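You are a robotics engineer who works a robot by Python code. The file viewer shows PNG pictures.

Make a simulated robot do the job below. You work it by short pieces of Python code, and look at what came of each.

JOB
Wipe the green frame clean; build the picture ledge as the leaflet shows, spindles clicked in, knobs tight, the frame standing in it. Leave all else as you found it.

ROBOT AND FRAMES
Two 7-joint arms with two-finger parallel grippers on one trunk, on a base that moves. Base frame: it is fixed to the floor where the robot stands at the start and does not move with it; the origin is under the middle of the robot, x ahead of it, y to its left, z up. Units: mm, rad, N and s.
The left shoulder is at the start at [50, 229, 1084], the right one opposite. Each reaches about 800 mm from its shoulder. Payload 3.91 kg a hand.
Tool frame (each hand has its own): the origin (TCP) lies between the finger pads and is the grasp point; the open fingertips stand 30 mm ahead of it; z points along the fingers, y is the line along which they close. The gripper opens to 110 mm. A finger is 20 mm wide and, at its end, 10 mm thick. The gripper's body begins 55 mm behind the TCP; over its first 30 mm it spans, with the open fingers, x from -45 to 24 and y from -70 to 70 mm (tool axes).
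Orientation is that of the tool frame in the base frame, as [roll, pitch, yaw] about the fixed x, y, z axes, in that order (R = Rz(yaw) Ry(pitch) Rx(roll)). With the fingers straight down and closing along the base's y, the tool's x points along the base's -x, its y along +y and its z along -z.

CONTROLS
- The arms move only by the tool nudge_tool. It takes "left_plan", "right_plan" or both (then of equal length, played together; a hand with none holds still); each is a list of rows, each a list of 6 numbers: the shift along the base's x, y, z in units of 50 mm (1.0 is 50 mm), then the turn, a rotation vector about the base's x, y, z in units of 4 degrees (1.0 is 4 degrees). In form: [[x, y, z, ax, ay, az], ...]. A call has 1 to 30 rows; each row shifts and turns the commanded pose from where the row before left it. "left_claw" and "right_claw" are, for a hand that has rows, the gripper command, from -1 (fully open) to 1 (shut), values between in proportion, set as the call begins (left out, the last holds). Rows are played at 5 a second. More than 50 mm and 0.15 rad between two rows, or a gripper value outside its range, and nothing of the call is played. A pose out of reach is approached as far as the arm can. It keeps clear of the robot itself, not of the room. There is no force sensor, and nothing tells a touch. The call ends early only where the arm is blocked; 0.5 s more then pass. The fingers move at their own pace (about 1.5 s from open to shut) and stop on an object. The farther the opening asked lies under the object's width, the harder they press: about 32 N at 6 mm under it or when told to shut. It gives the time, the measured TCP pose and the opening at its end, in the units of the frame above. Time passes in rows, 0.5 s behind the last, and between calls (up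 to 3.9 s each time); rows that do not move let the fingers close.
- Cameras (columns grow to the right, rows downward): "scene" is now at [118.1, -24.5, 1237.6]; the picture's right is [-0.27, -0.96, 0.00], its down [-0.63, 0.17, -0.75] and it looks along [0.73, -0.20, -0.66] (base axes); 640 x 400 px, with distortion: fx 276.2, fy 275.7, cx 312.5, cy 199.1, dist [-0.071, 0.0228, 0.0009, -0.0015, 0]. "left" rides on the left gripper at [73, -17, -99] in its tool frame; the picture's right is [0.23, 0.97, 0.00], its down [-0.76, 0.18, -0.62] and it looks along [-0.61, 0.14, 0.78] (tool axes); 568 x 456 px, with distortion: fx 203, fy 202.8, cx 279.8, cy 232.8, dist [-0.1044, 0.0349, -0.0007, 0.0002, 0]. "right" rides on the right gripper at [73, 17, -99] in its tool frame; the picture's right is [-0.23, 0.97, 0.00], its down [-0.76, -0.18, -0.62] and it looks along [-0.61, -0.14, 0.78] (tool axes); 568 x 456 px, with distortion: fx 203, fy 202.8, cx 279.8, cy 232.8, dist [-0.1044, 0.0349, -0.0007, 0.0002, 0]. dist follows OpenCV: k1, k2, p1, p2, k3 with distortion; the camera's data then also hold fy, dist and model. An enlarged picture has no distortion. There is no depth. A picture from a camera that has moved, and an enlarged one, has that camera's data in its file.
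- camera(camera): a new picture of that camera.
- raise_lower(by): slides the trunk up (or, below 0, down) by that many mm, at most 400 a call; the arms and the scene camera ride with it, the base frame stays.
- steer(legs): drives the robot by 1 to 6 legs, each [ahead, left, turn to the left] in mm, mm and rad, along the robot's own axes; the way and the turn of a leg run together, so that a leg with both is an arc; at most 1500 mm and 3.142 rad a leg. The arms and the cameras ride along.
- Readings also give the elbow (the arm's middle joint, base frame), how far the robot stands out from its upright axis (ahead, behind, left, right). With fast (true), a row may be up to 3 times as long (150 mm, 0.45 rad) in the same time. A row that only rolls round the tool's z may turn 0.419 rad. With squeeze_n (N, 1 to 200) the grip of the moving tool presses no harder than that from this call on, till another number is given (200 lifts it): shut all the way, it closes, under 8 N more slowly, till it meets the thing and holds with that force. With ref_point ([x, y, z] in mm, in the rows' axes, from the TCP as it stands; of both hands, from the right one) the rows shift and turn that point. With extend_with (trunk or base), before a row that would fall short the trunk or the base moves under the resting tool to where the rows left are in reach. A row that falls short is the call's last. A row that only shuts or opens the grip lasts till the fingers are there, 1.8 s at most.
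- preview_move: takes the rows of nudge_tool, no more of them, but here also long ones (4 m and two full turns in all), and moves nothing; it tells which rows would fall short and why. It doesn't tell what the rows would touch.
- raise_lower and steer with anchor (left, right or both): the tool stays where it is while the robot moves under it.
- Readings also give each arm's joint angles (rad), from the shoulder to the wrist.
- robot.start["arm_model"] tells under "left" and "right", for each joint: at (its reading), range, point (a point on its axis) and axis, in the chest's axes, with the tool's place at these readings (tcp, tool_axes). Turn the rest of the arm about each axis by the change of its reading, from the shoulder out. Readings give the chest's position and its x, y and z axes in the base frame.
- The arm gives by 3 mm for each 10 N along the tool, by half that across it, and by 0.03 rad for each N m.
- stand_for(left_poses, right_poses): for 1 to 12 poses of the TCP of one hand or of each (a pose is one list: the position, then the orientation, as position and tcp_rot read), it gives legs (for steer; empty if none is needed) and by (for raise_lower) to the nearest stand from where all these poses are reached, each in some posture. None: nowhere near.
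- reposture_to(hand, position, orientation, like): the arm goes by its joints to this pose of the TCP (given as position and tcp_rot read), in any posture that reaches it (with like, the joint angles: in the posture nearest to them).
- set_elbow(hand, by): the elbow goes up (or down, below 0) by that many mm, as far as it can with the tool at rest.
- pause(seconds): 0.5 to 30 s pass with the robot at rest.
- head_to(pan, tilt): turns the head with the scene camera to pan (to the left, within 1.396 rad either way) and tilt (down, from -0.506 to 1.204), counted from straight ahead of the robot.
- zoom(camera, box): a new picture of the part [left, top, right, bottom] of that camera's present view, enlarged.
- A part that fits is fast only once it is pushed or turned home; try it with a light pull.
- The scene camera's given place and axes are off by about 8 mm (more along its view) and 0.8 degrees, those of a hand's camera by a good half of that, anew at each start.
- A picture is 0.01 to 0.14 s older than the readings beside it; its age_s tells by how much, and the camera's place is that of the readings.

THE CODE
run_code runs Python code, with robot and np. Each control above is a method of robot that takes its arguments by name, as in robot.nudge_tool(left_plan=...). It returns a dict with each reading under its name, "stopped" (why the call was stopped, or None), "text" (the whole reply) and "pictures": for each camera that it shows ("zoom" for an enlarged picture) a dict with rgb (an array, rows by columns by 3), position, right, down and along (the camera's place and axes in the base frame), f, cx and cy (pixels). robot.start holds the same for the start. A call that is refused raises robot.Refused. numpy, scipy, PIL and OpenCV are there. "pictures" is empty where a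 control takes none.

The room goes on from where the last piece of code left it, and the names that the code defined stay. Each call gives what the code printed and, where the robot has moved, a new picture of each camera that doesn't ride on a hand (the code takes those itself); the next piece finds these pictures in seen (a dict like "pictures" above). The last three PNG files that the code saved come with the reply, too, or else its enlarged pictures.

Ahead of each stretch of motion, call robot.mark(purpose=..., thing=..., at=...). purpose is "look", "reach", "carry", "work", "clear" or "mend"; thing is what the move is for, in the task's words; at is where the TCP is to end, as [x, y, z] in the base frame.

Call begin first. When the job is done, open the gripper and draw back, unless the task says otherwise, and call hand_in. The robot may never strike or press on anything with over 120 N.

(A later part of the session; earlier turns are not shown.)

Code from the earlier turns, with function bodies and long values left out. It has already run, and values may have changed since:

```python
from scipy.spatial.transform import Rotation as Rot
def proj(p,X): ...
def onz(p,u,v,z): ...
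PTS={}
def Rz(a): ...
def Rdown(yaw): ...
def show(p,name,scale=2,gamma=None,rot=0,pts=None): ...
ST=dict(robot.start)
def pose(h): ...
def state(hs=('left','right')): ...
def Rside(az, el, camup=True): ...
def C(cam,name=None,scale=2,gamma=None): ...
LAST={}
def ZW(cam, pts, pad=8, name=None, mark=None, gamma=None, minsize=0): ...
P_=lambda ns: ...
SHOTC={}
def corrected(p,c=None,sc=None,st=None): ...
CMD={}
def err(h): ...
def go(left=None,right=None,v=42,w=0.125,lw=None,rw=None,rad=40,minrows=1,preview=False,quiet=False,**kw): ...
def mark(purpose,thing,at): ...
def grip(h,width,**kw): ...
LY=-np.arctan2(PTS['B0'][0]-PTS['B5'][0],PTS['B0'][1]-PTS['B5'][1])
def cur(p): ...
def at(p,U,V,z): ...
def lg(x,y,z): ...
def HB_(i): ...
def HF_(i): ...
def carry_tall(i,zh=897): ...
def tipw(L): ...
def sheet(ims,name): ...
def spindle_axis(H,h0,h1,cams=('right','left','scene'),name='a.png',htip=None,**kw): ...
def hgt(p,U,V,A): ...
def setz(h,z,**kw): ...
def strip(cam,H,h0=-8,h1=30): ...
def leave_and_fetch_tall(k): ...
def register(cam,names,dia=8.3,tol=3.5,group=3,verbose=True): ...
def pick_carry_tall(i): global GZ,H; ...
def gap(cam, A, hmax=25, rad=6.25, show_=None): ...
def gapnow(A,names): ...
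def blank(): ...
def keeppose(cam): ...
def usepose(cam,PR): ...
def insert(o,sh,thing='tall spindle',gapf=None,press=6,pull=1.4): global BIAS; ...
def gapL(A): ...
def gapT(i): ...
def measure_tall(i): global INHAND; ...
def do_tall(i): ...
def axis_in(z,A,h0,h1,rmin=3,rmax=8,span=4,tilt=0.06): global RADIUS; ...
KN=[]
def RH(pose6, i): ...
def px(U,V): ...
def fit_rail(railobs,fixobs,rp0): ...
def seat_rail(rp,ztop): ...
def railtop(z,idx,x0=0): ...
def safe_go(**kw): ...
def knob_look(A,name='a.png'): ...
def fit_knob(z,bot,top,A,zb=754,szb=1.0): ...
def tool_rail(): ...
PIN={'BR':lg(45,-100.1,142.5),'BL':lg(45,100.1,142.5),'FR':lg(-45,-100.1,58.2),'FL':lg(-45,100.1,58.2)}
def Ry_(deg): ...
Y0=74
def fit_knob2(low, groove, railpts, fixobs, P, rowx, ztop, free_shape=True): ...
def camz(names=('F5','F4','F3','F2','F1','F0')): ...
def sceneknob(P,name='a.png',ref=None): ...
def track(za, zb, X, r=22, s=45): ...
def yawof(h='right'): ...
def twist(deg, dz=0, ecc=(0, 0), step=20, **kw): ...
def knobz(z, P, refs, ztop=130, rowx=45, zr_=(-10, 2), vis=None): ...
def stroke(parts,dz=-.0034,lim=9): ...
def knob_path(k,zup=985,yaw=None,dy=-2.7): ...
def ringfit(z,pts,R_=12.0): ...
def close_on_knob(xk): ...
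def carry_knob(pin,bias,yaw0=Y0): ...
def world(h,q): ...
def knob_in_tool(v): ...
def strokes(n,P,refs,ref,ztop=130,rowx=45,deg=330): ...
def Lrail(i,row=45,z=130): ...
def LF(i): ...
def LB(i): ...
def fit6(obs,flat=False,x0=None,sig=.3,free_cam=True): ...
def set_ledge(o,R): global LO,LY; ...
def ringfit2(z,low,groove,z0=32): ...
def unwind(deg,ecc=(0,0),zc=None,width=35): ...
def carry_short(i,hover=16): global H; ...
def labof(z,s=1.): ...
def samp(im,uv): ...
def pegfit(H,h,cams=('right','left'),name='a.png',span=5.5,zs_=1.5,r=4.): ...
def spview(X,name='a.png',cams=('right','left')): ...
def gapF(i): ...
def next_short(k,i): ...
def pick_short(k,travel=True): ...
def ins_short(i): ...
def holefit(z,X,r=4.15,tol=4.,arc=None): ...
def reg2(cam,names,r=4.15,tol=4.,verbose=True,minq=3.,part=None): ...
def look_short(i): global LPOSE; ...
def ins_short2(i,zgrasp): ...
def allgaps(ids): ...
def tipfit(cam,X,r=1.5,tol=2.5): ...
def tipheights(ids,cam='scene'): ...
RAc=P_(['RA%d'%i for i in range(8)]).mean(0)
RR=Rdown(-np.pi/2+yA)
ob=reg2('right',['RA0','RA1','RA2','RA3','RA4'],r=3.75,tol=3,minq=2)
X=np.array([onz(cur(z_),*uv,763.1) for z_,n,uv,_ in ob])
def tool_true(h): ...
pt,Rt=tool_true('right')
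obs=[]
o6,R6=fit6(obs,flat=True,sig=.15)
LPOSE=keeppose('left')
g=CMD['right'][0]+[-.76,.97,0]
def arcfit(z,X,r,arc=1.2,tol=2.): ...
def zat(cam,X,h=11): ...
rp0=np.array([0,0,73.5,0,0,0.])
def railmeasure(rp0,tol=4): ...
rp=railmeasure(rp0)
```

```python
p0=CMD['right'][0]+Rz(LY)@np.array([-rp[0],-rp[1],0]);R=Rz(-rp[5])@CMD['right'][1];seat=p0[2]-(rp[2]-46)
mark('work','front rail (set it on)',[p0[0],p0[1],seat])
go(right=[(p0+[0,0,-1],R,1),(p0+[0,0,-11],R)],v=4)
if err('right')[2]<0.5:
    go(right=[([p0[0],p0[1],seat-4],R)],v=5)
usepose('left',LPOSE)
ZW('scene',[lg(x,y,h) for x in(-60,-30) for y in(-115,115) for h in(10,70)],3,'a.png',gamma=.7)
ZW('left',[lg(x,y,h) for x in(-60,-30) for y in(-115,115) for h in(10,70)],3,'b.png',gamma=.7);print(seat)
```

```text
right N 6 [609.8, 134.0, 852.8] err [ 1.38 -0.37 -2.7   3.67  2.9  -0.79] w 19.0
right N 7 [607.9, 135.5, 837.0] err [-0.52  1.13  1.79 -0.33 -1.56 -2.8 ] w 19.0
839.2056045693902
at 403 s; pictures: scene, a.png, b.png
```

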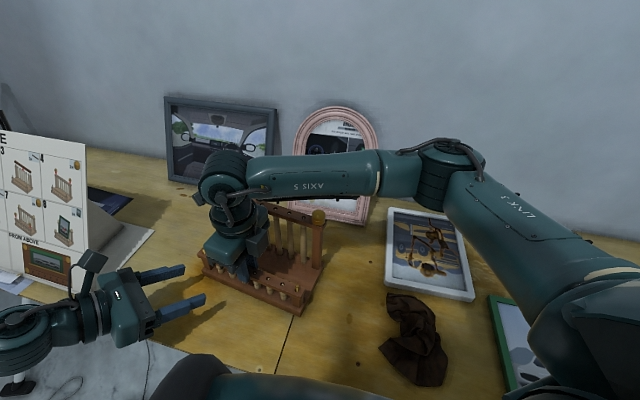

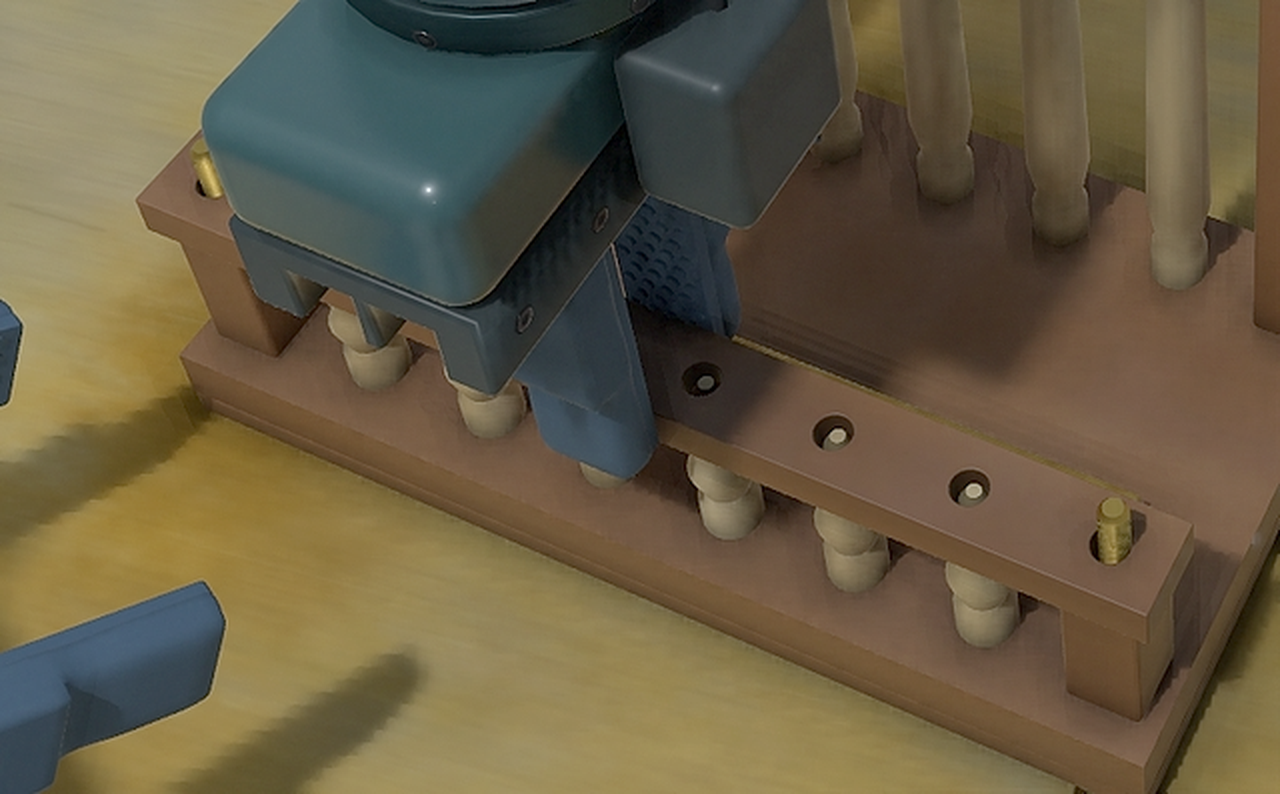

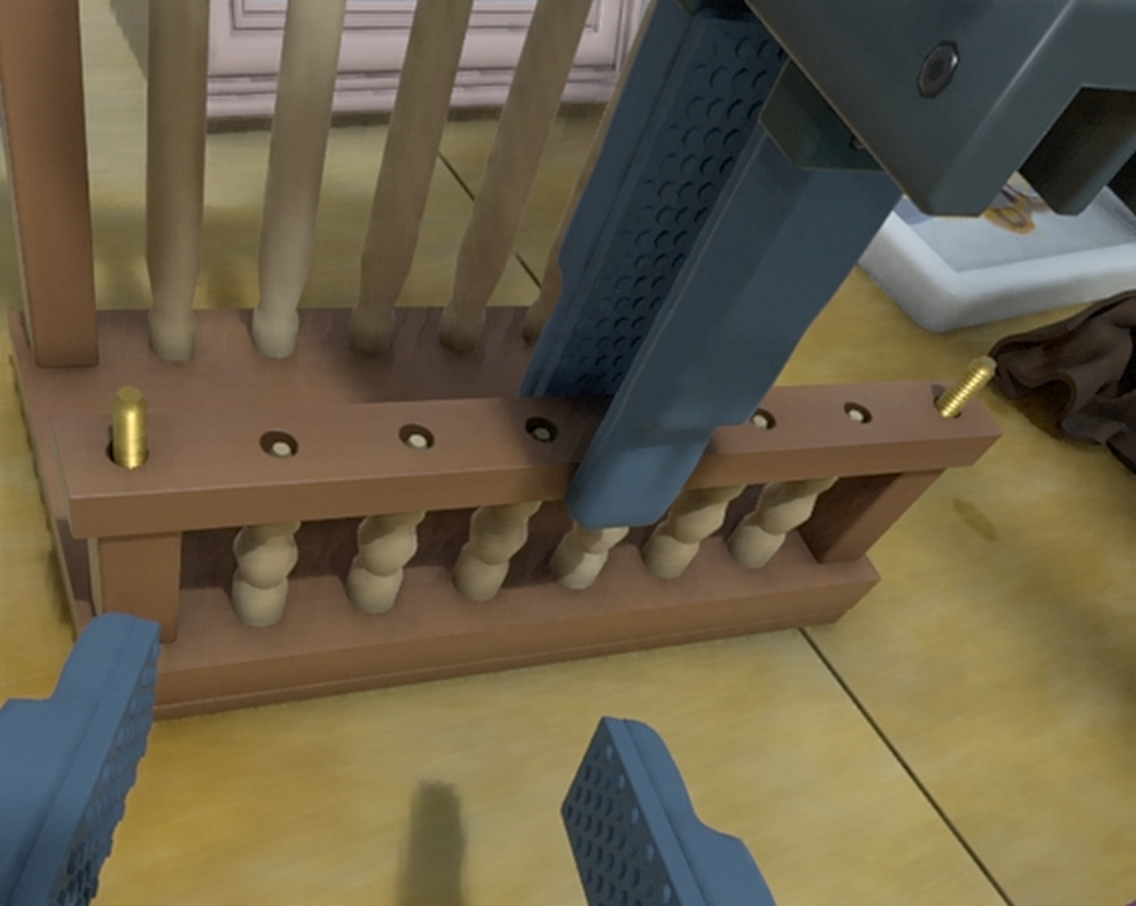

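```python
state();print(robot.start['arm_model']['left']['range'],Y0)
RLp=Rside(LY,np.radians(25));Lh=lg(-68,-10,82);Lp=lg(-68,-10,62)
go(left=[(lg(-110,25,82),Rside(LY-.12,np.radians(25)),30),(Lh,RLp,8),(Lp,RLp)],preview=True)
ZK=792.5
def knob_path(k,zup=890,yaw=-94,zend=ZK):
    y0=yawof();p=CMD['right'][0];g=np.array([KN[k][0]-.8,KN[k][1]-1.5,zend]);f=lambda t:Ry_(y0+t*(yaw-y0))
    return [([p[0],p[1],zup],None,20),([650,-130,zup],f(.3),60),([660,-480,890],f(.8),100),([g[0]+8,g[1],850],f(1),30),([g[0],g[1],825],f(1),10),(g,f(1))]
go(right=knob_path(2),preview=True)
```

```text
left [538.1, 235.1, 829.3] [3.138, -1.133, -0.61] w 70.0 q [1.356, 1.143, -1.988, 2.152, -0.59, -0.044, -1.403] el [179.8, 484.2, 1046.9]
right [607.9, 135.5, 837.0] [3.14, 0.0, 1.362] w 19.0 q [1.374, 0.278, -1.529, 1.686, -1.759, 1.581, 0.508] el [675.1, -157.9, 1027.5]
t 403.1 chest [236.1, -52.0, 1085.3] [235.7, -48.7, 0.469]
[[-1.15192, 2.96706], [-0.40143, 2.56563], [-2.56563, 2.56563], [0.03491, 2.51327], [-2.86234, 2.86234], [-2.00713, 2.00713], [-3.00197, 3.00197]] 74
6 every row is in reach
25 every row is in reach
at 403 s; pictures: scene
```

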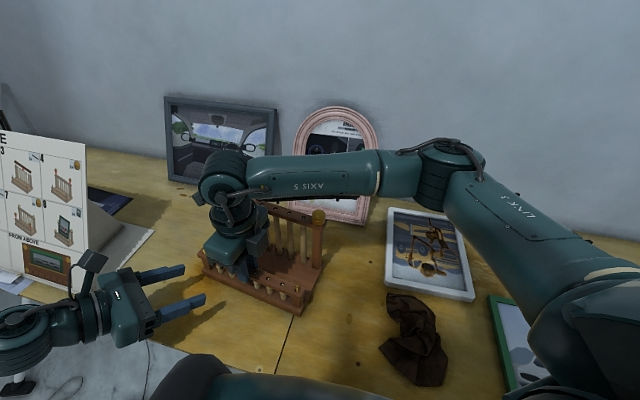

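```python
mark('clear','front rail',CMD['right'][0]+[0,0,55]);go(right=[(CMD['right'][0]+[0,0,3],None)],v=3,rw=38,minrows=3)
wp=knob_path(2);mark('reach','knob',wp[-1][0])
go(left=[(lg(-110,25,82),Rside(LY-.12,np.radians(25)),30),(Lh,RLp,8),(Lp,RLp)],right=wp,v=44,lw=50)
state()
p,R=pose('right')
z=ZW('right',[p+R@np.array([dx,dy,dz]) for dx in(-18,22) for dy in(-25,25) for dz in(5,38)],3,'a.png',gamma=.7)
C('left','b.png',2,.7);
```

```text
right N 3 [610.3, 134.1, 835.2] err [ 1.88 -0.27 -3.01 -0.33 -1.56 -2.8 ] w 37.9
left N 24 [585.0, 130.0, 837.1] err [  1.7   -0.86   7.48  -4.56 -28.21  -2.81] w 50.1
right N 24 [494.3, -655.9, 790.2] err [-0.25 -0.53 -2.3   1.68 -4.72  3.01] w 37.9
left [585.0, 130.0, 837.1] [-3.138, -1.163, -0.215] w 50.1 q [1.361, 0.602, -2.072, 2.267, -0.267, -1.04, -1.408] el [335.3, 437.8, 1021.4]
right [494.3, -655.9, 790.2] [3.137, -0.002, 1.504] w 37.9 q [1.422, 2.506, -1.948, 1.625, -1.463, 1.1, -1.965] el [260.6, -520.6, 1114.5]
t 409.6 chest [234.8, -51.2, 1086.0] [235.7, -48.7, 0.469]
at 410 s; pictures: scene, a.png, b.png
```

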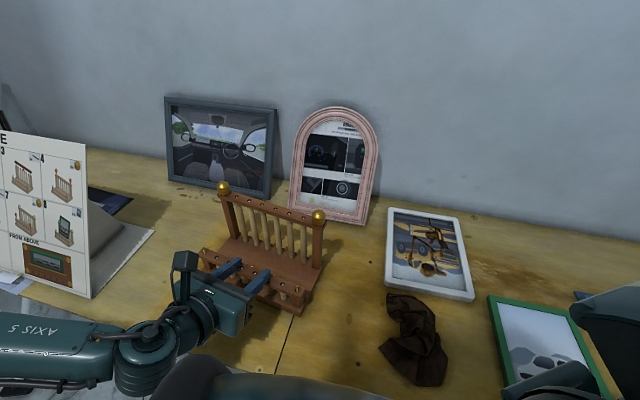

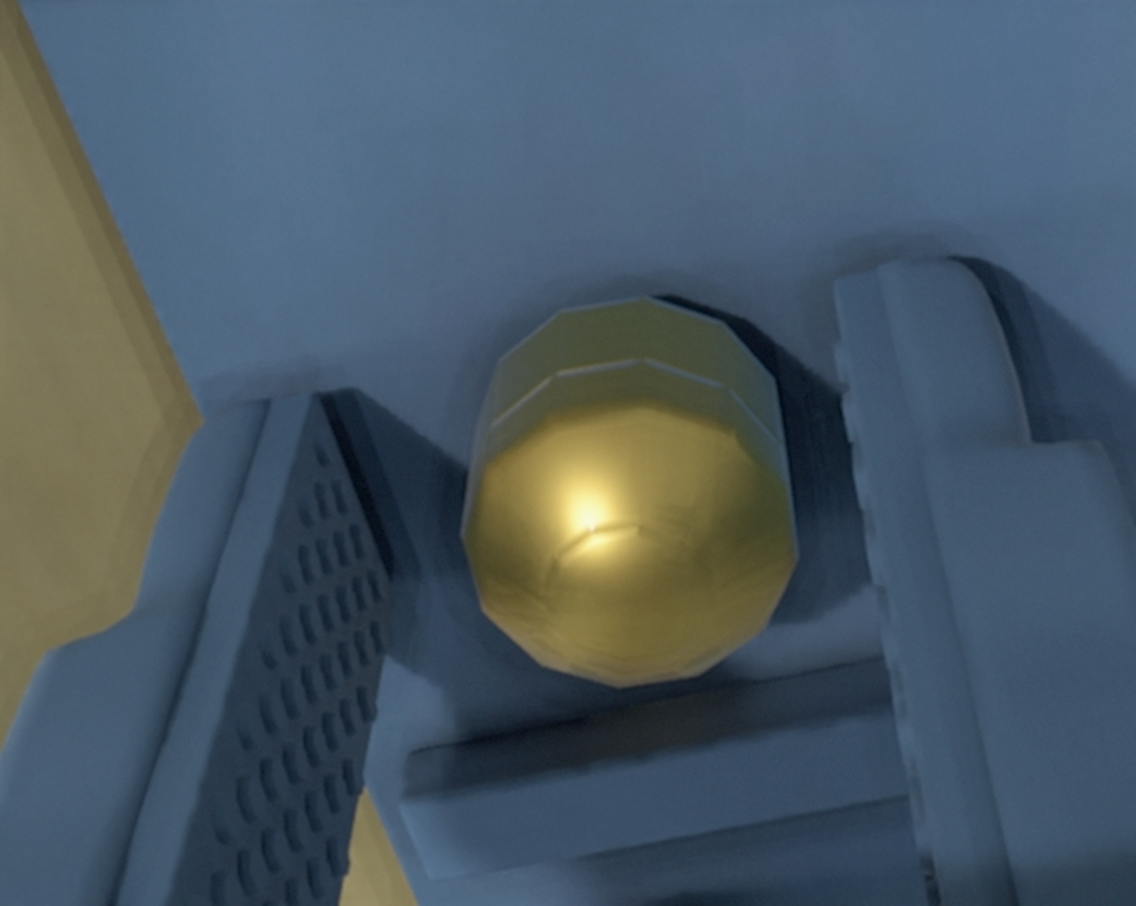

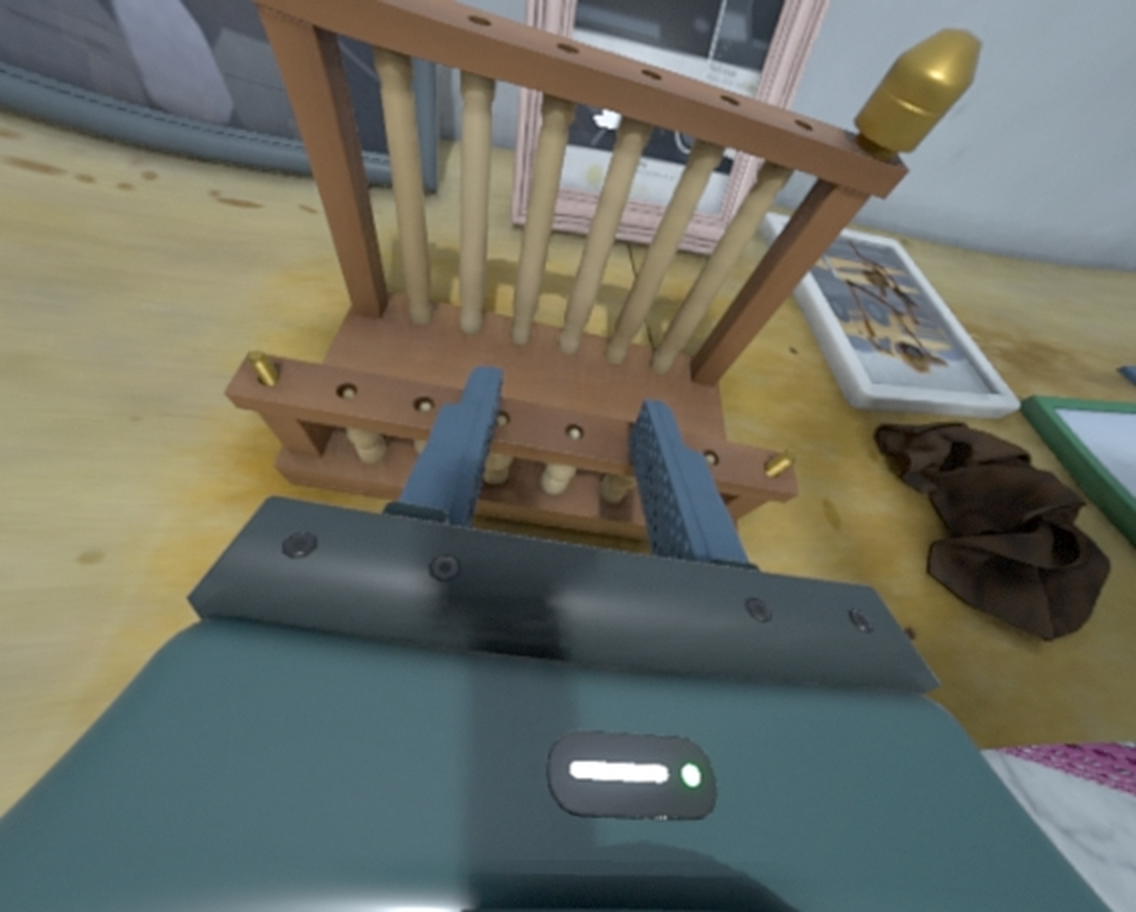

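```python
xk=ringfit2(z,[(498,361),(558,312),(645,296),(723,322),(774,378)],[(491,427),(556,374),(642,360),(729,389),(780,443)],33.2)
def ledge_refit(left_ids=(0,1,3,5),scene_ids=(3,4,5),rb_scene=range(1,7),rb_left=range(2,7),pins=('FL','FR')):
    obs=[]
    for cam,ids,rb in (('left',left_ids,rb_left),('scene',scene_ids,rb_scene)):
        reg2(cam,['RB%d'%i for i in rb],r=3.75,tol=4,minq=2,verbose=False)
        for i in rb:
            z_=zat(cam,lg(*Lrail(i)));f_=holefit(z_,lg(*Lrail(i)),3.75,2)
            if f_ and f_[2]>2: obs.append((z_,Lrail(i),2*f_[0][0]+.5,2*f_[0][1]+.5))
        for i in ids:
            z_,uv,s_=tipfit(cam,lg(*LF(i))+[0,0,45.6],tol=3)
            if s_>4: obs.append((z_,LF(i)+[0,0,45.6],2*uv[0]+.5,2*uv[1]+.5))
    print(len(obs));return obs
obs=ledge_refit();fit6(obs,sig=.2);o6,R6=fit6(obs,flat=True,sig=.2)
ZW('scene',[lg(x,y,h) for x in(-60,-30) for y in(-115,115) for h in(-20,70)],3,'a.png',gamma=.7,mark=[PIN['FL'],PIN['FR']]);
```

```text
knob in tool [-2.39  0.68 32.43] vertex angle 17.4 cost 4.9
17
d [6.9 2.4 0.9] rot deg [-0.21 -0.13 -7.96] res [-2.6  0.7 -1.3  0.5 -0.1  0.4  1.   0.3  2.5  0.2 -0.6 -1.2 -0.6 -0.9  0.4 -0.3  1.1 -0.1 -0.7 -0.1 -0.7 -0.2 -0.4  0.2 -0.1  0.4  0.2  0.4  1.
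  0.7  0.4 -2.   0.4 -0.3]
d [6.8 2.8 0. ] rot deg [ 0.    0.   -7.83] res [-2.5  0.3 -1.2  0.4 -0.1  0.5  0.8  0.6  1.8  0.6 -1.1 -1.1 -0.6 -0.7  0.9 -0.4  1.5 -0.4 -1.1 -0.2 -0.8 -0.1 -0.3  0.3  0.1  0.5  0.4  0.5  1.2
  0.9  0.1 -2.2  0.4 -0.7]
at 410 s; pictures: a.png
```

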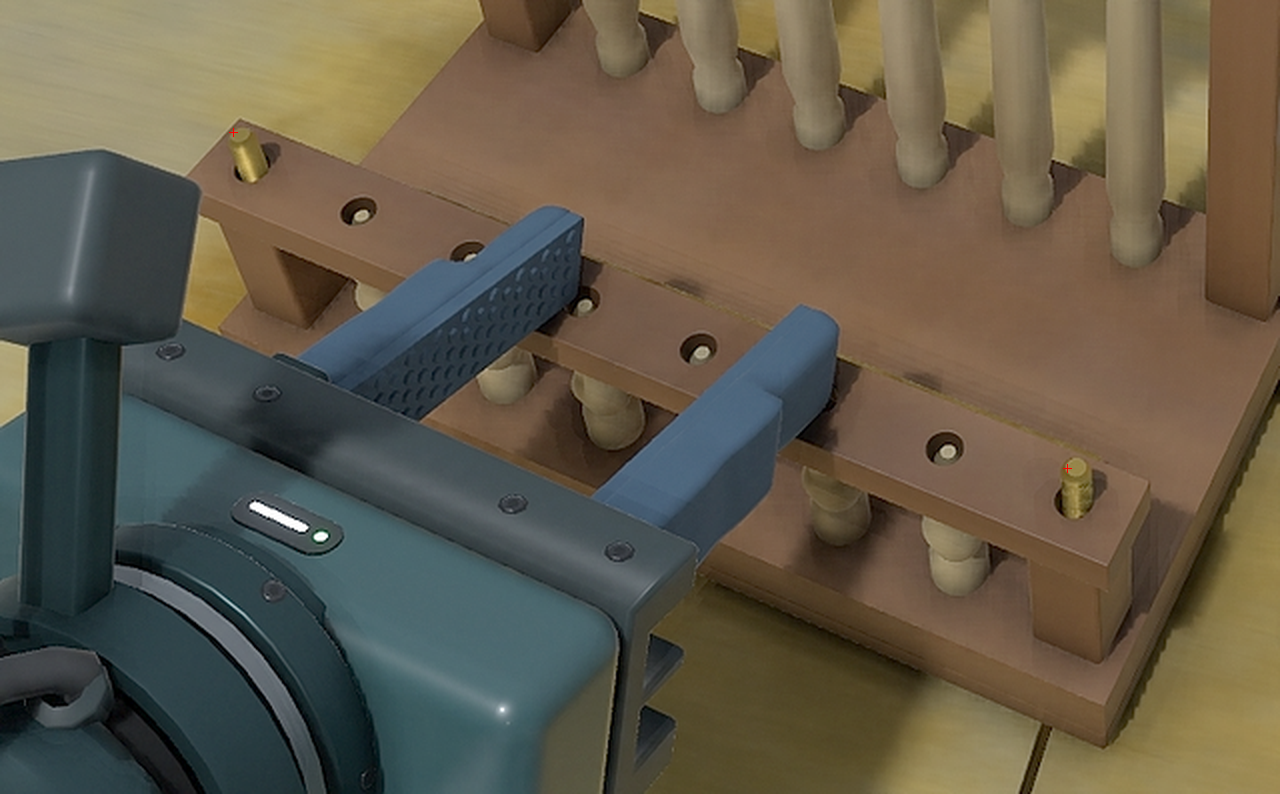

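```python
close_on_knob(xk)
def carry_knob(pin,bias,yaw0):
    p=CMD['right'][0];P=PIN[pin];zh=P[2]+35.5+8;a=P[:2]+bias;ys=yawof()
    mark('carry','knob',[a[0],a[1],zh]);f=lambda t:Ry_(ys+t*(yaw0-ys))
    wp=[([p[0]+3,p[1],850],None,30),([670,-500,880],f(.15),100),([640,-200,895],f(.6),60)]
    if pin=='FR': wp+=[([a[0],a[1],895],f(1),18),([a[0],a[1],zh],f(1))]
    else: wp+=[([610,-20,960],f(.9),50),([a[0],a[1],960],f(1),30),([a[0],a[1],zh],f(1))]
    return safe_go(right=wp,v=44,w=.135)
if 21<ST['right_width']<24.5:
    P=PIN['FR'];carry_knob('FR',np.array([.5,-1.5]),90);state()
    for cam,nm in (('scene','a.png'),('left','b.png'),('right','c.png')):
        ZW(cam,[P+[dx,dy,h] for dx in(-20,20) for dy in(-20,35) for h in(-15,32)],2,nm,gamma=.7)
```

```text
right N 2 [494.2, -656.9, 790.0] err [-0.86  0.9  -2.5   0.93 -0.7  -1.81] w 26.5
right w 22.8 err [-1.06  1.1  -2.6   0.7  -2.69  0.18]
right N 30 [588.0, 36.8, 867.1] err [ 0.39  0.38 -2.22  4.   -1.6  -2.21] w 22.8
left [584.9, 130.4, 837.1] [-3.14, -1.163, -0.215] w 50.1 q [1.361, 0.604, -2.07, 2.269, -0.265, -1.042, -1.41] el [332.5, 434.1, 1022.2]
right [588.0, 36.8, 867.1] [-3.14, 0.004, -1.573] w 22.8 q [1.344, 0.562, -1.431, 2.093, -1.731, 1.677, -2.733] el [686.6, -243.7, 1029.0]
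t 417.5 chest [234.0, -52.0, 1084.5] [235.7, -48.7, 0.469]
at 417 s; pictures: scene, a.png, b.png, c.png
```

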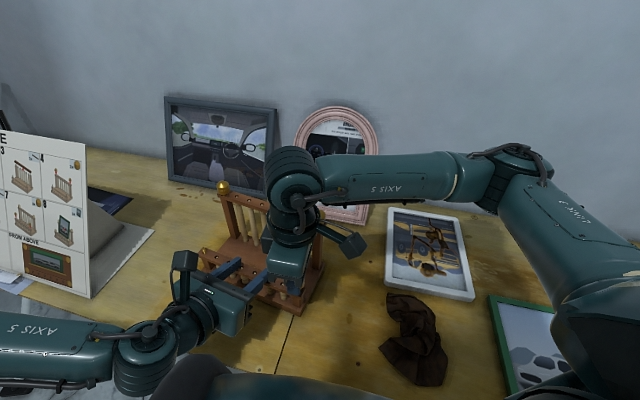

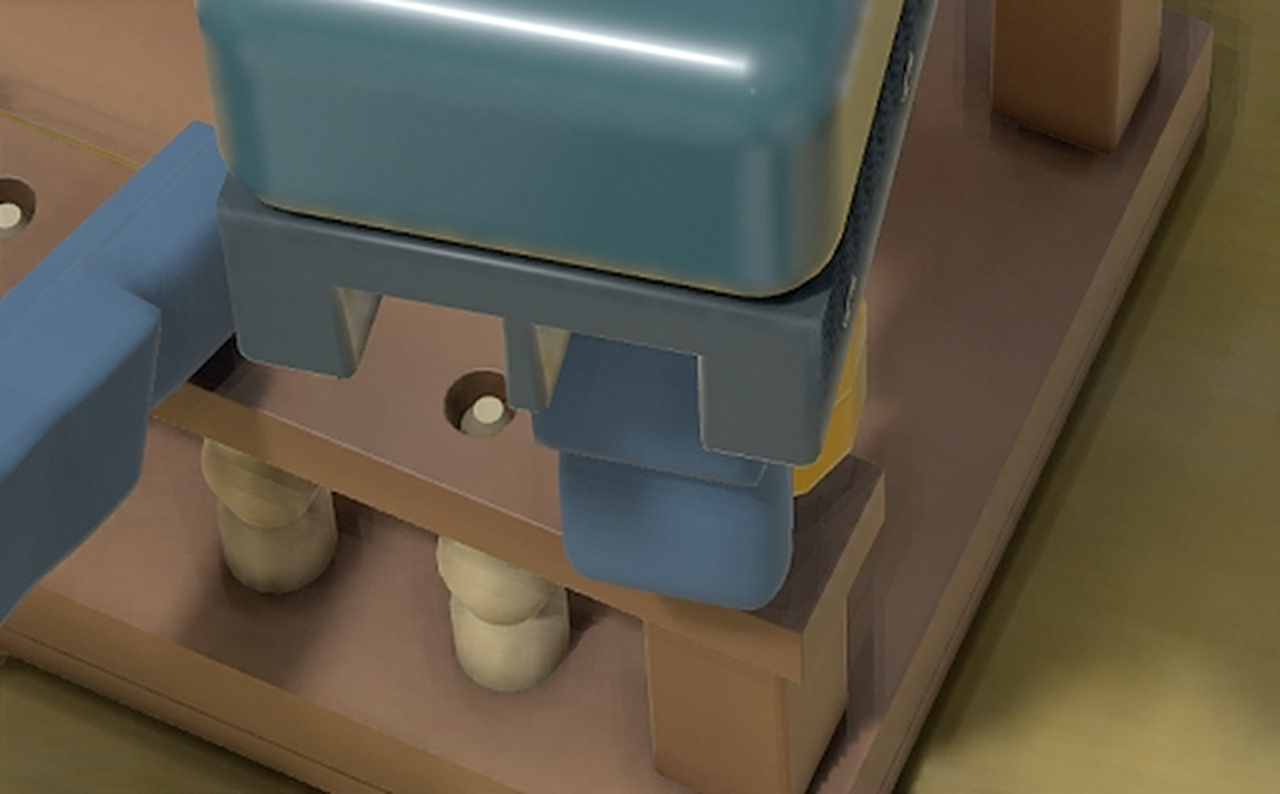

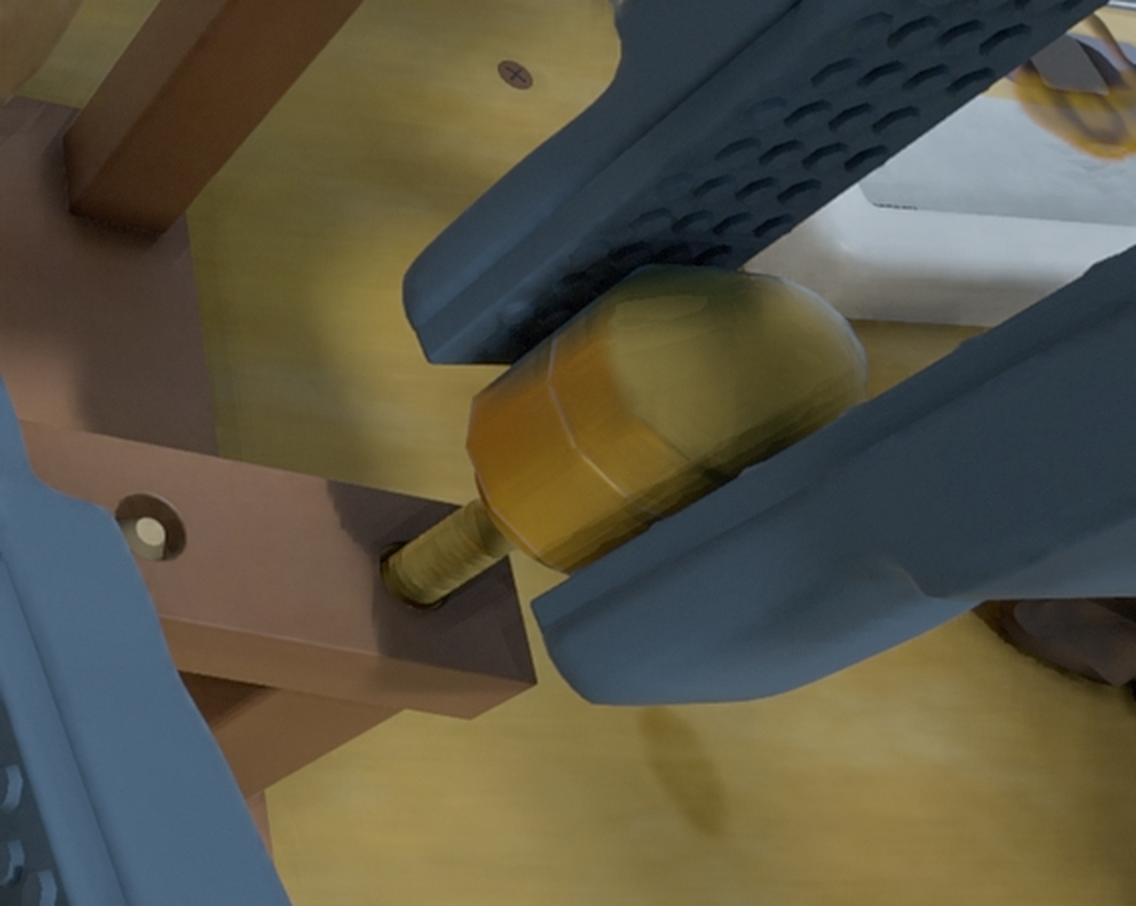

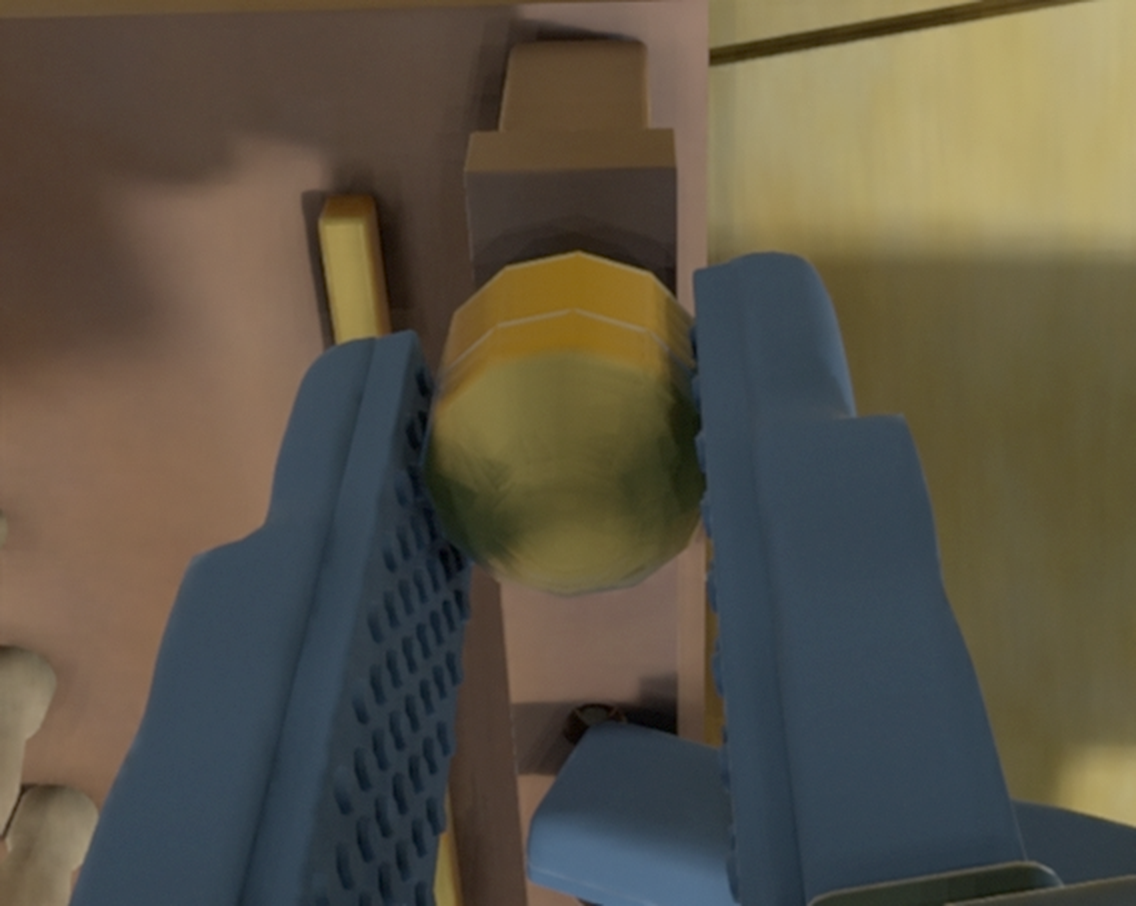

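```python
zz={cam:ZW(cam,[P+[dx,dy,h] for dx in(-20,20) for dy in(-20,35) for h in(-15,32)],2) for cam in('scene','left','right')}
s_,l_,r_=zz['scene'],zz['left'],zz['right']
low=[(s_,802,495),(s_,851,455)]+[(l_,*u) for u in[(472,397),(467,447),(491,512)]]+[(r_,*u) for u in[(455,312),(506,266),(577,251),(648,272)]]
gro=[(l_,*u) for u in[(553,338),(548,381),(578,449),(627,497)]]+[(r_,*u) for u in[(445,370),(497,324),(576,310),(654,335)]]
rl=[(s_,('c',-1,-1),803,628),(s_,('c',1,-1),884,470),(s_,('h',6),483,402),(l_,('c',-1,-1),536,682),(l_,('h',6),150,527),(l_,('h',7),414,575),(r_,('c',1,-1),466,171),(r_,('c',-1,-1),677,168)]
TIP=lambda i:lg(*LF(i))+[0,0,45.6]
fx=[(s_,TIP(5),px(488,410),.12),(s_,TIP(3),px(8,216),.15),(l_,TIP(5),px(149,531),.12),(r_,lg(-45+7.25,-107.4,0),px(510,43),.5),(r_,lg(-45-7.25,-107.4,0),px(647,42),.5)]
SHOTC[l_['shot']]=np.zeros(6);reg2('left',['RB%d'%i for i in range(2,6)],r=3.75,tol=5,minq=2)
for i in (0,1,3):
    z_,uv,q_=tipfit('left',TIP(i),tol=3);print(q_)
    if q_>4: fx.append((z_,TIP(i),uv,.15))
v=fit_knob2(low,gro,rl,fx,P,-45,46)
n,c,t,hm,sc,vis=axis_in(l_,P,-10,-3,rmin=2.4,rmax=3.4,span=2.5,tilt=0);print('pin offset in left view',n,c,sc,'knob',n@v[:3])
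show(l_,'b.png',2,.7,pts=[P+[0,0,-12.2],P+[0,0,-6],P,P+v[:3]])
```

```text
left reg [('RB2', 2.7), ('RB3', 2.8), ('RB4', 2.6), ('RB5', 2.6)] max res 0.05 [-2.5  1.7 -1.8  0.  -0.3 -0.4]
8.669237
8.16951
8.368963
knob off [-0.65 -1.12  9.17] sd [0.16 0.17 0.26] R 11.79 groove 10.10 ang 13.7 rail w,l 9.679279789352956 111.87972710830746 rail off [-0.03  0.42  0.52] cost 43.3
pin offset in left view [ 0.9   0.44 -0.  ] 0.05 0.9998458409842845 knob -1.0707595335684483
at 417 s; pictures: b.png
```

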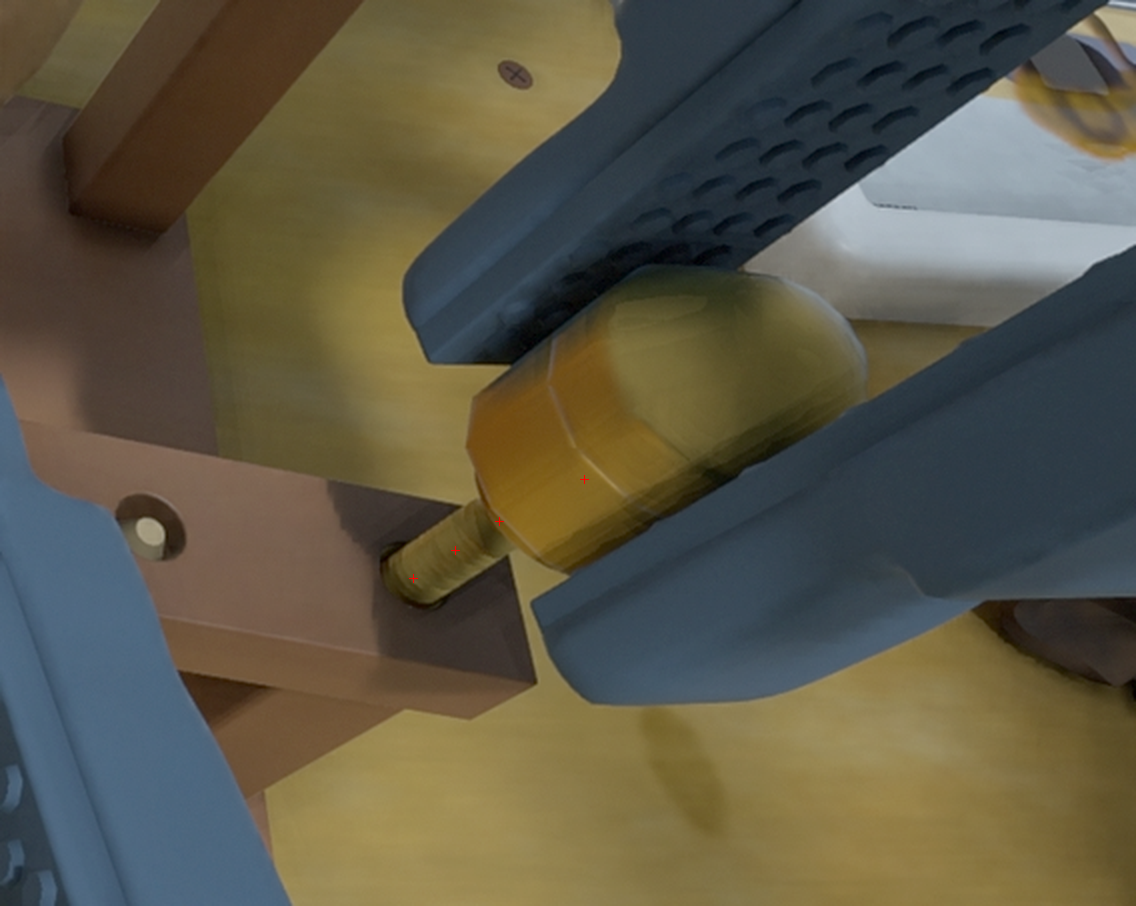

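```python
ecc=knob_in_tool(v);print('knob in tool',ecc)
p,R=pose('right');cR=np.array([[-.23,.97,0],[-.76,-.18,-.62],[-.61,-.14,.78]]).T;c0=np.array([73,17,-99.])
cor=np.array([c0+cR@np.array([a,b,c]) for a in(-16,16) for b in(-16,16) for c in(0,-28)]);print(cor.round(0))
zc=ZW('scene',p+cor@R.T,6,'a.png',mark=p+cor@R.T,gamma=.6)
zk=ZW('scene',[PIN['BL']+[dx,dy,h] for dx in(-15,15) for dy in(-15,15) for h in(-15,25)],2,'b.png',mark=[lg(45,100.13,h) for h in(130,150,155,160,165)],gamma=.6)
zk=ZW('left',[PIN['BR']+[dx,dy,h] for dx in(-15,15) for dy in(-15,15) for h in(-15,25)],2,'c.png',mark=[lg(45,-100.13,h) for h in(130,150,155,160,165)],gamma=.6)
```

```text
knob in tool [ 1.26  0.71 30.47]
[[  89.    4.  -89.]
 [ 106.    8. -111.]
 [  65.   -1. -109.]
 [  82.    3. -131.]
 [  81.   35.  -89.]
 [  99.   39. -111.]
 [  57.   30. -109.]
 [  74.   34. -131.]]
at 417 s; pictures: a.png, b.png, c.png
```

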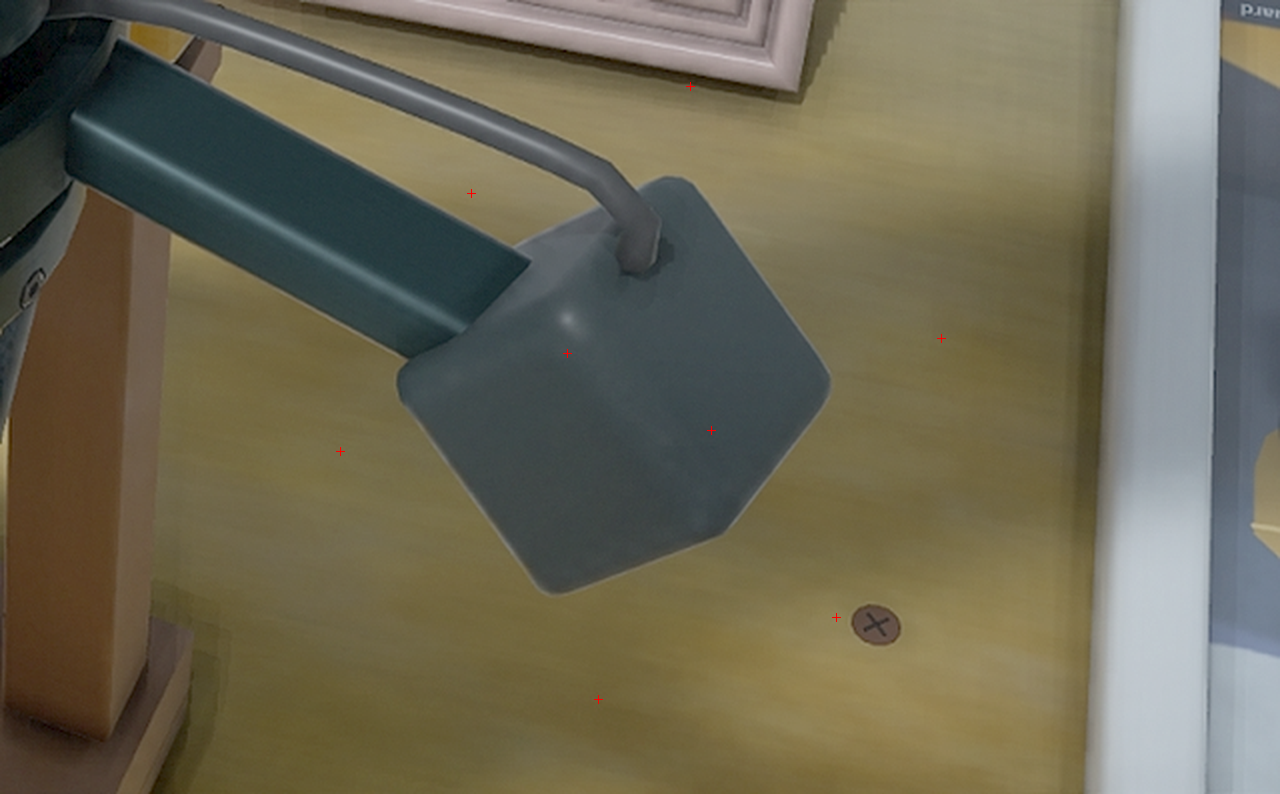

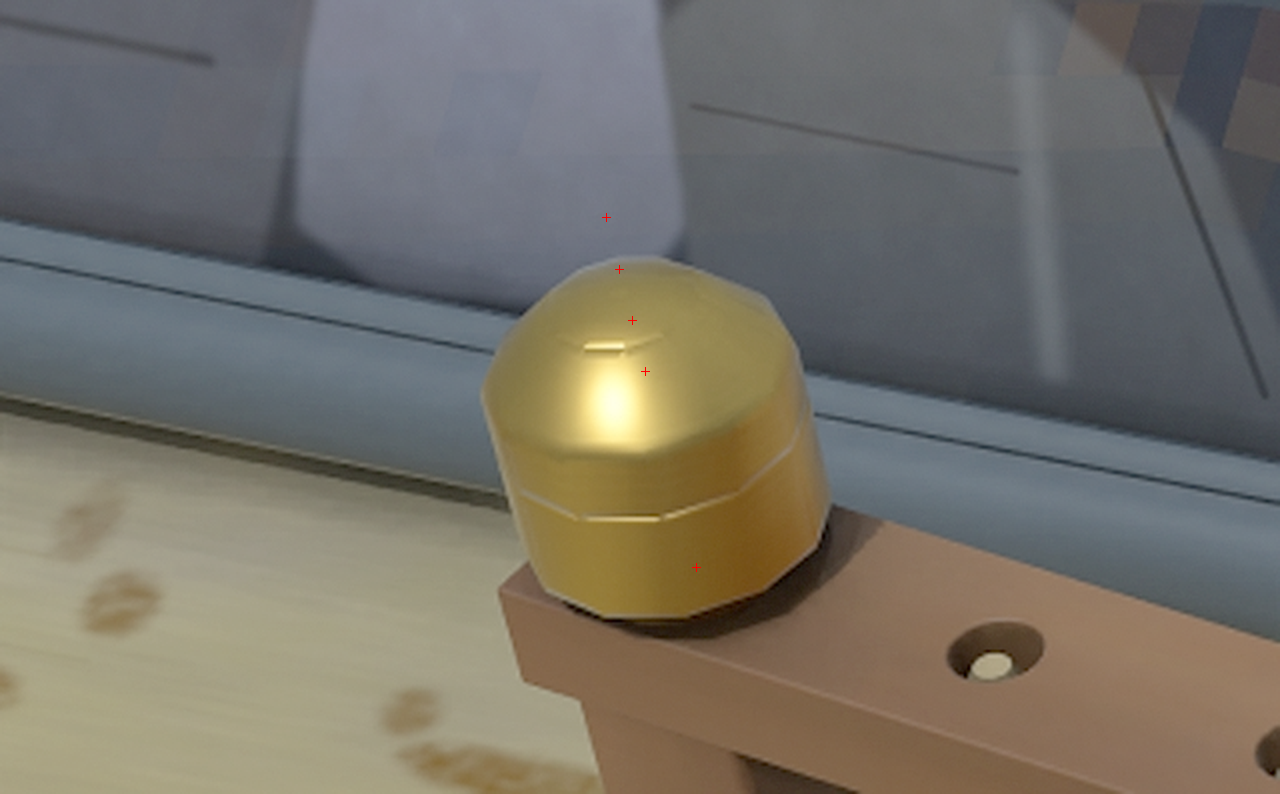

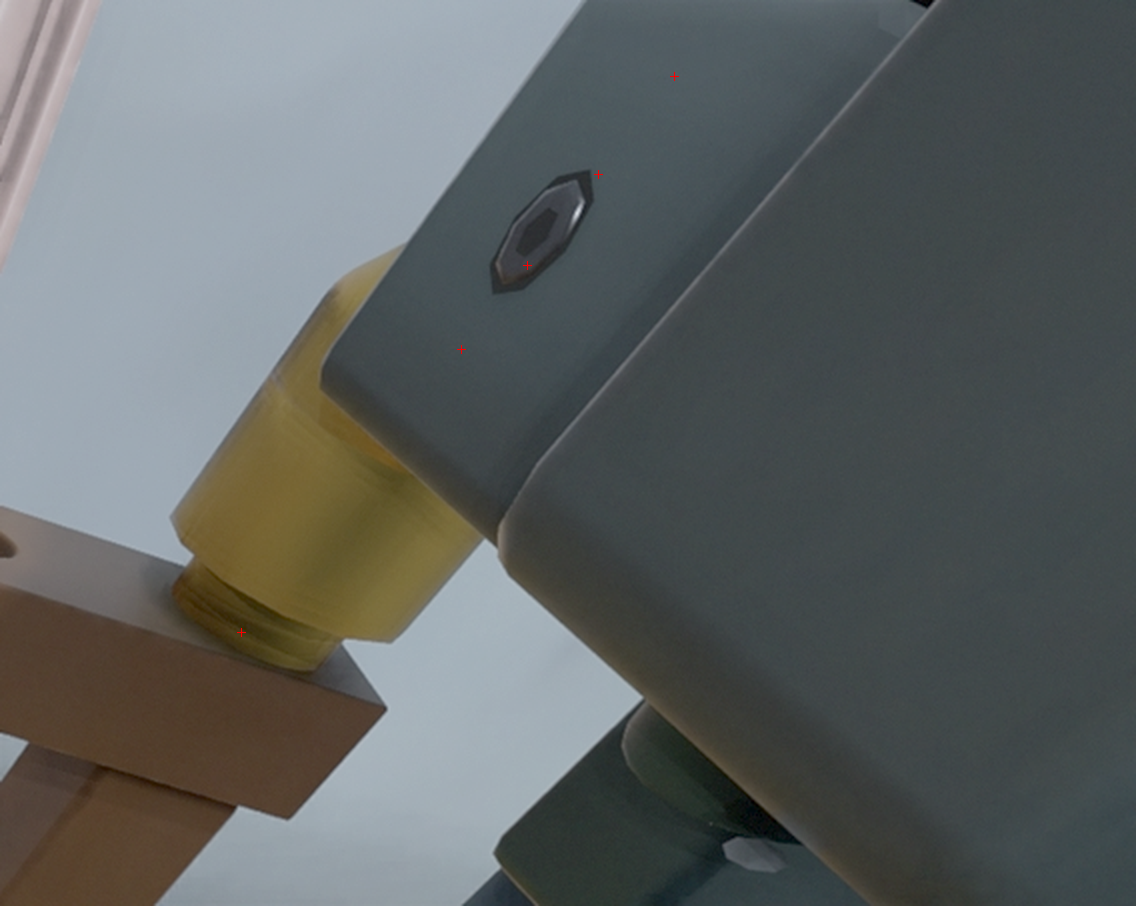

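```python
xk=ringfit2(r_,[(455,312),(506,266),(577,251),(648,272)],[(445,370),(497,324),(576,310),(654,335)],32.4)
ec=np.array([xk[0],0.])
p0=CMD['right'][0]+[-v[0],-v[1],0];R=Ry_(99);zt=p0[2]-(9.0+4.4)
mark('work','knob (screw it tight)',[p0[0],p0[1],zt-4])
go(right=[(p0+[0,0,-2],R,1),([p0[0],p0[1],zt-1.2],R)],v=3.5,w=.1)
print(zt,ST['right_joint angles'][6])
LPOSE=keeppose('left') if False else (corrected(l_)['position'].copy(),np.c_[corrected(l_)['right'],corrected(l_)['down'],corrected(l_)['along']])
def leftknob(P,name='b.png',side=1):
    usepose('left',LPOSE);return ZW('left',[P+[dx,dy,h] for dx in(-16,16) for dy in(-16*side,36*side) for h in(-15,22)],2,name,gamma=.7)
zl=leftknob(P);print(knobz(zl,P,[6],46,-45,zr_=(-11,10),vis='b.png'))
```

```text
knob in tool [ 0.31  0.37 31.94] vertex angle 16.4 cost 5.9
right N 8 [588.2, 37.8, 854.7] err [-0.05  0.25 -0.02 -3.9  -7.3   0.73] w 22.6
855.9169031841242 -2.896
(-3.6, 23, 5.0)
at 419 s; pictures: scene, b.png
```

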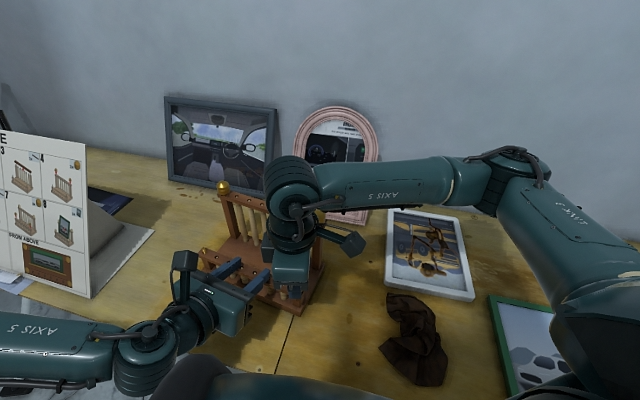

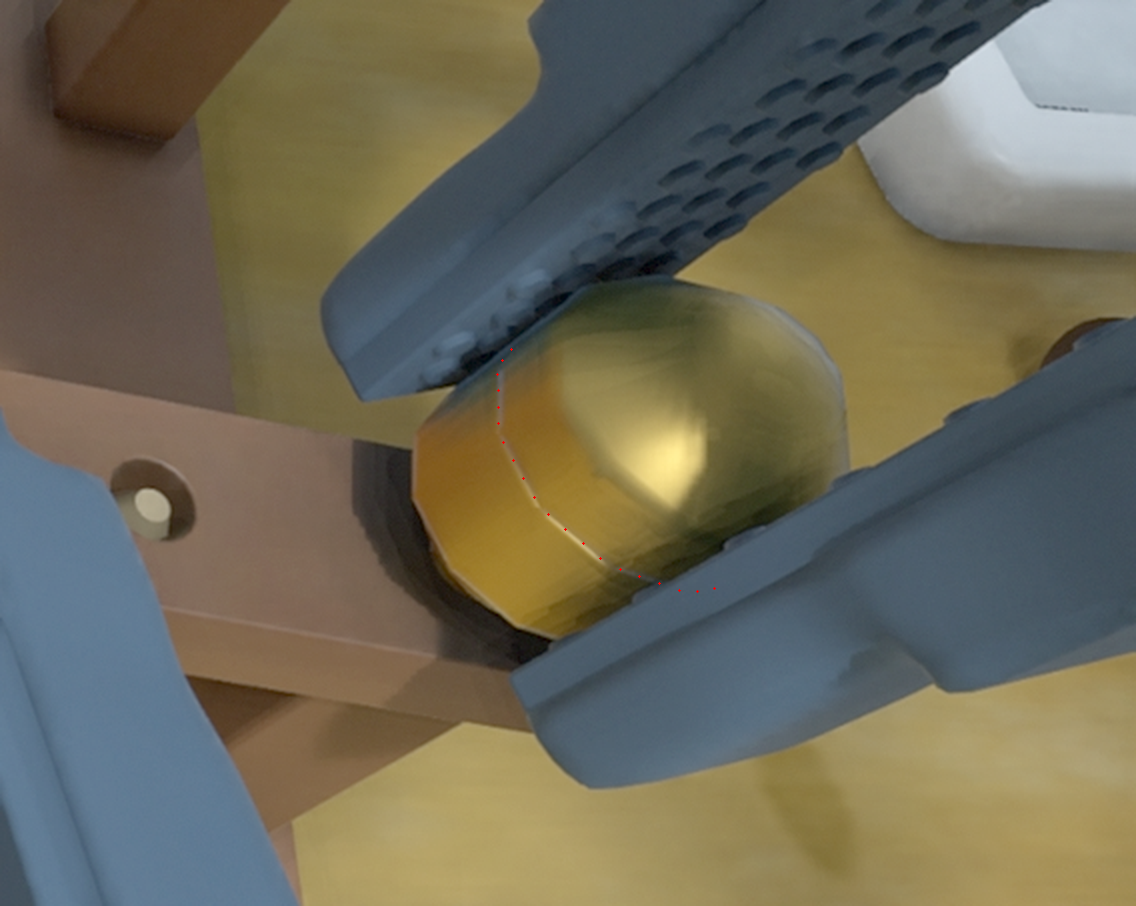

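```python
def stroke(P,refs,side,zc,ecc=(0,0),deg=330,first=False):
    if not first:
        grip('right',0)
        if not 21<ST['right_width']<24.5: print('BAD GRIP');return None
    twist(-deg,-1.0,ecc)
    if ST['right_width']<21 or abs(err('right')[:2]).max()>3.5 or ST['stopped']: print('ODD');return None
    unwind(deg,ecc,zc=zc)
    h=knobz(leftknob(P,None,side),P,refs,46,-45,zr_=(-11,0),vis='b.png');print('  knob',h,'left',err('left'))
    if h[2]<3 or abs(err('right')[:2]).max()>3.5: print('CHECK');return None
    return h
h=stroke(P,[6],1,855.3,(.3,0),first=True)
p,R=pose('right');z=ZW('right',[p+R@np.array([dx,dy,dz]) for dx in(-18,22) for dy in(-25,25) for dz in(5,38)],3,'a.png',gamma=.7)
```

```text
twist -330 yaw 129 cmdz 853.7 err [-1.61  0.22 -0.42 -3.66  2.95 -3.88] w 22.6 q7 2.838 left [ -4.35 -27.23  -2.81]
right w 34.5 err [ 0.39  0.42 -2.82 -3.96  0.12  1.11]
unwound yaw 99 q7 -2.885 err [ 0.5  -0.25 -1.9   3.89  1.03  1.72] w 34.5
  knob (-4.5, 23, 5.9) left [  1.6   -0.56   7.48  -5.37 -28.03  -4.63]
at 427 s; pictures: scene, b.png, a.png
```

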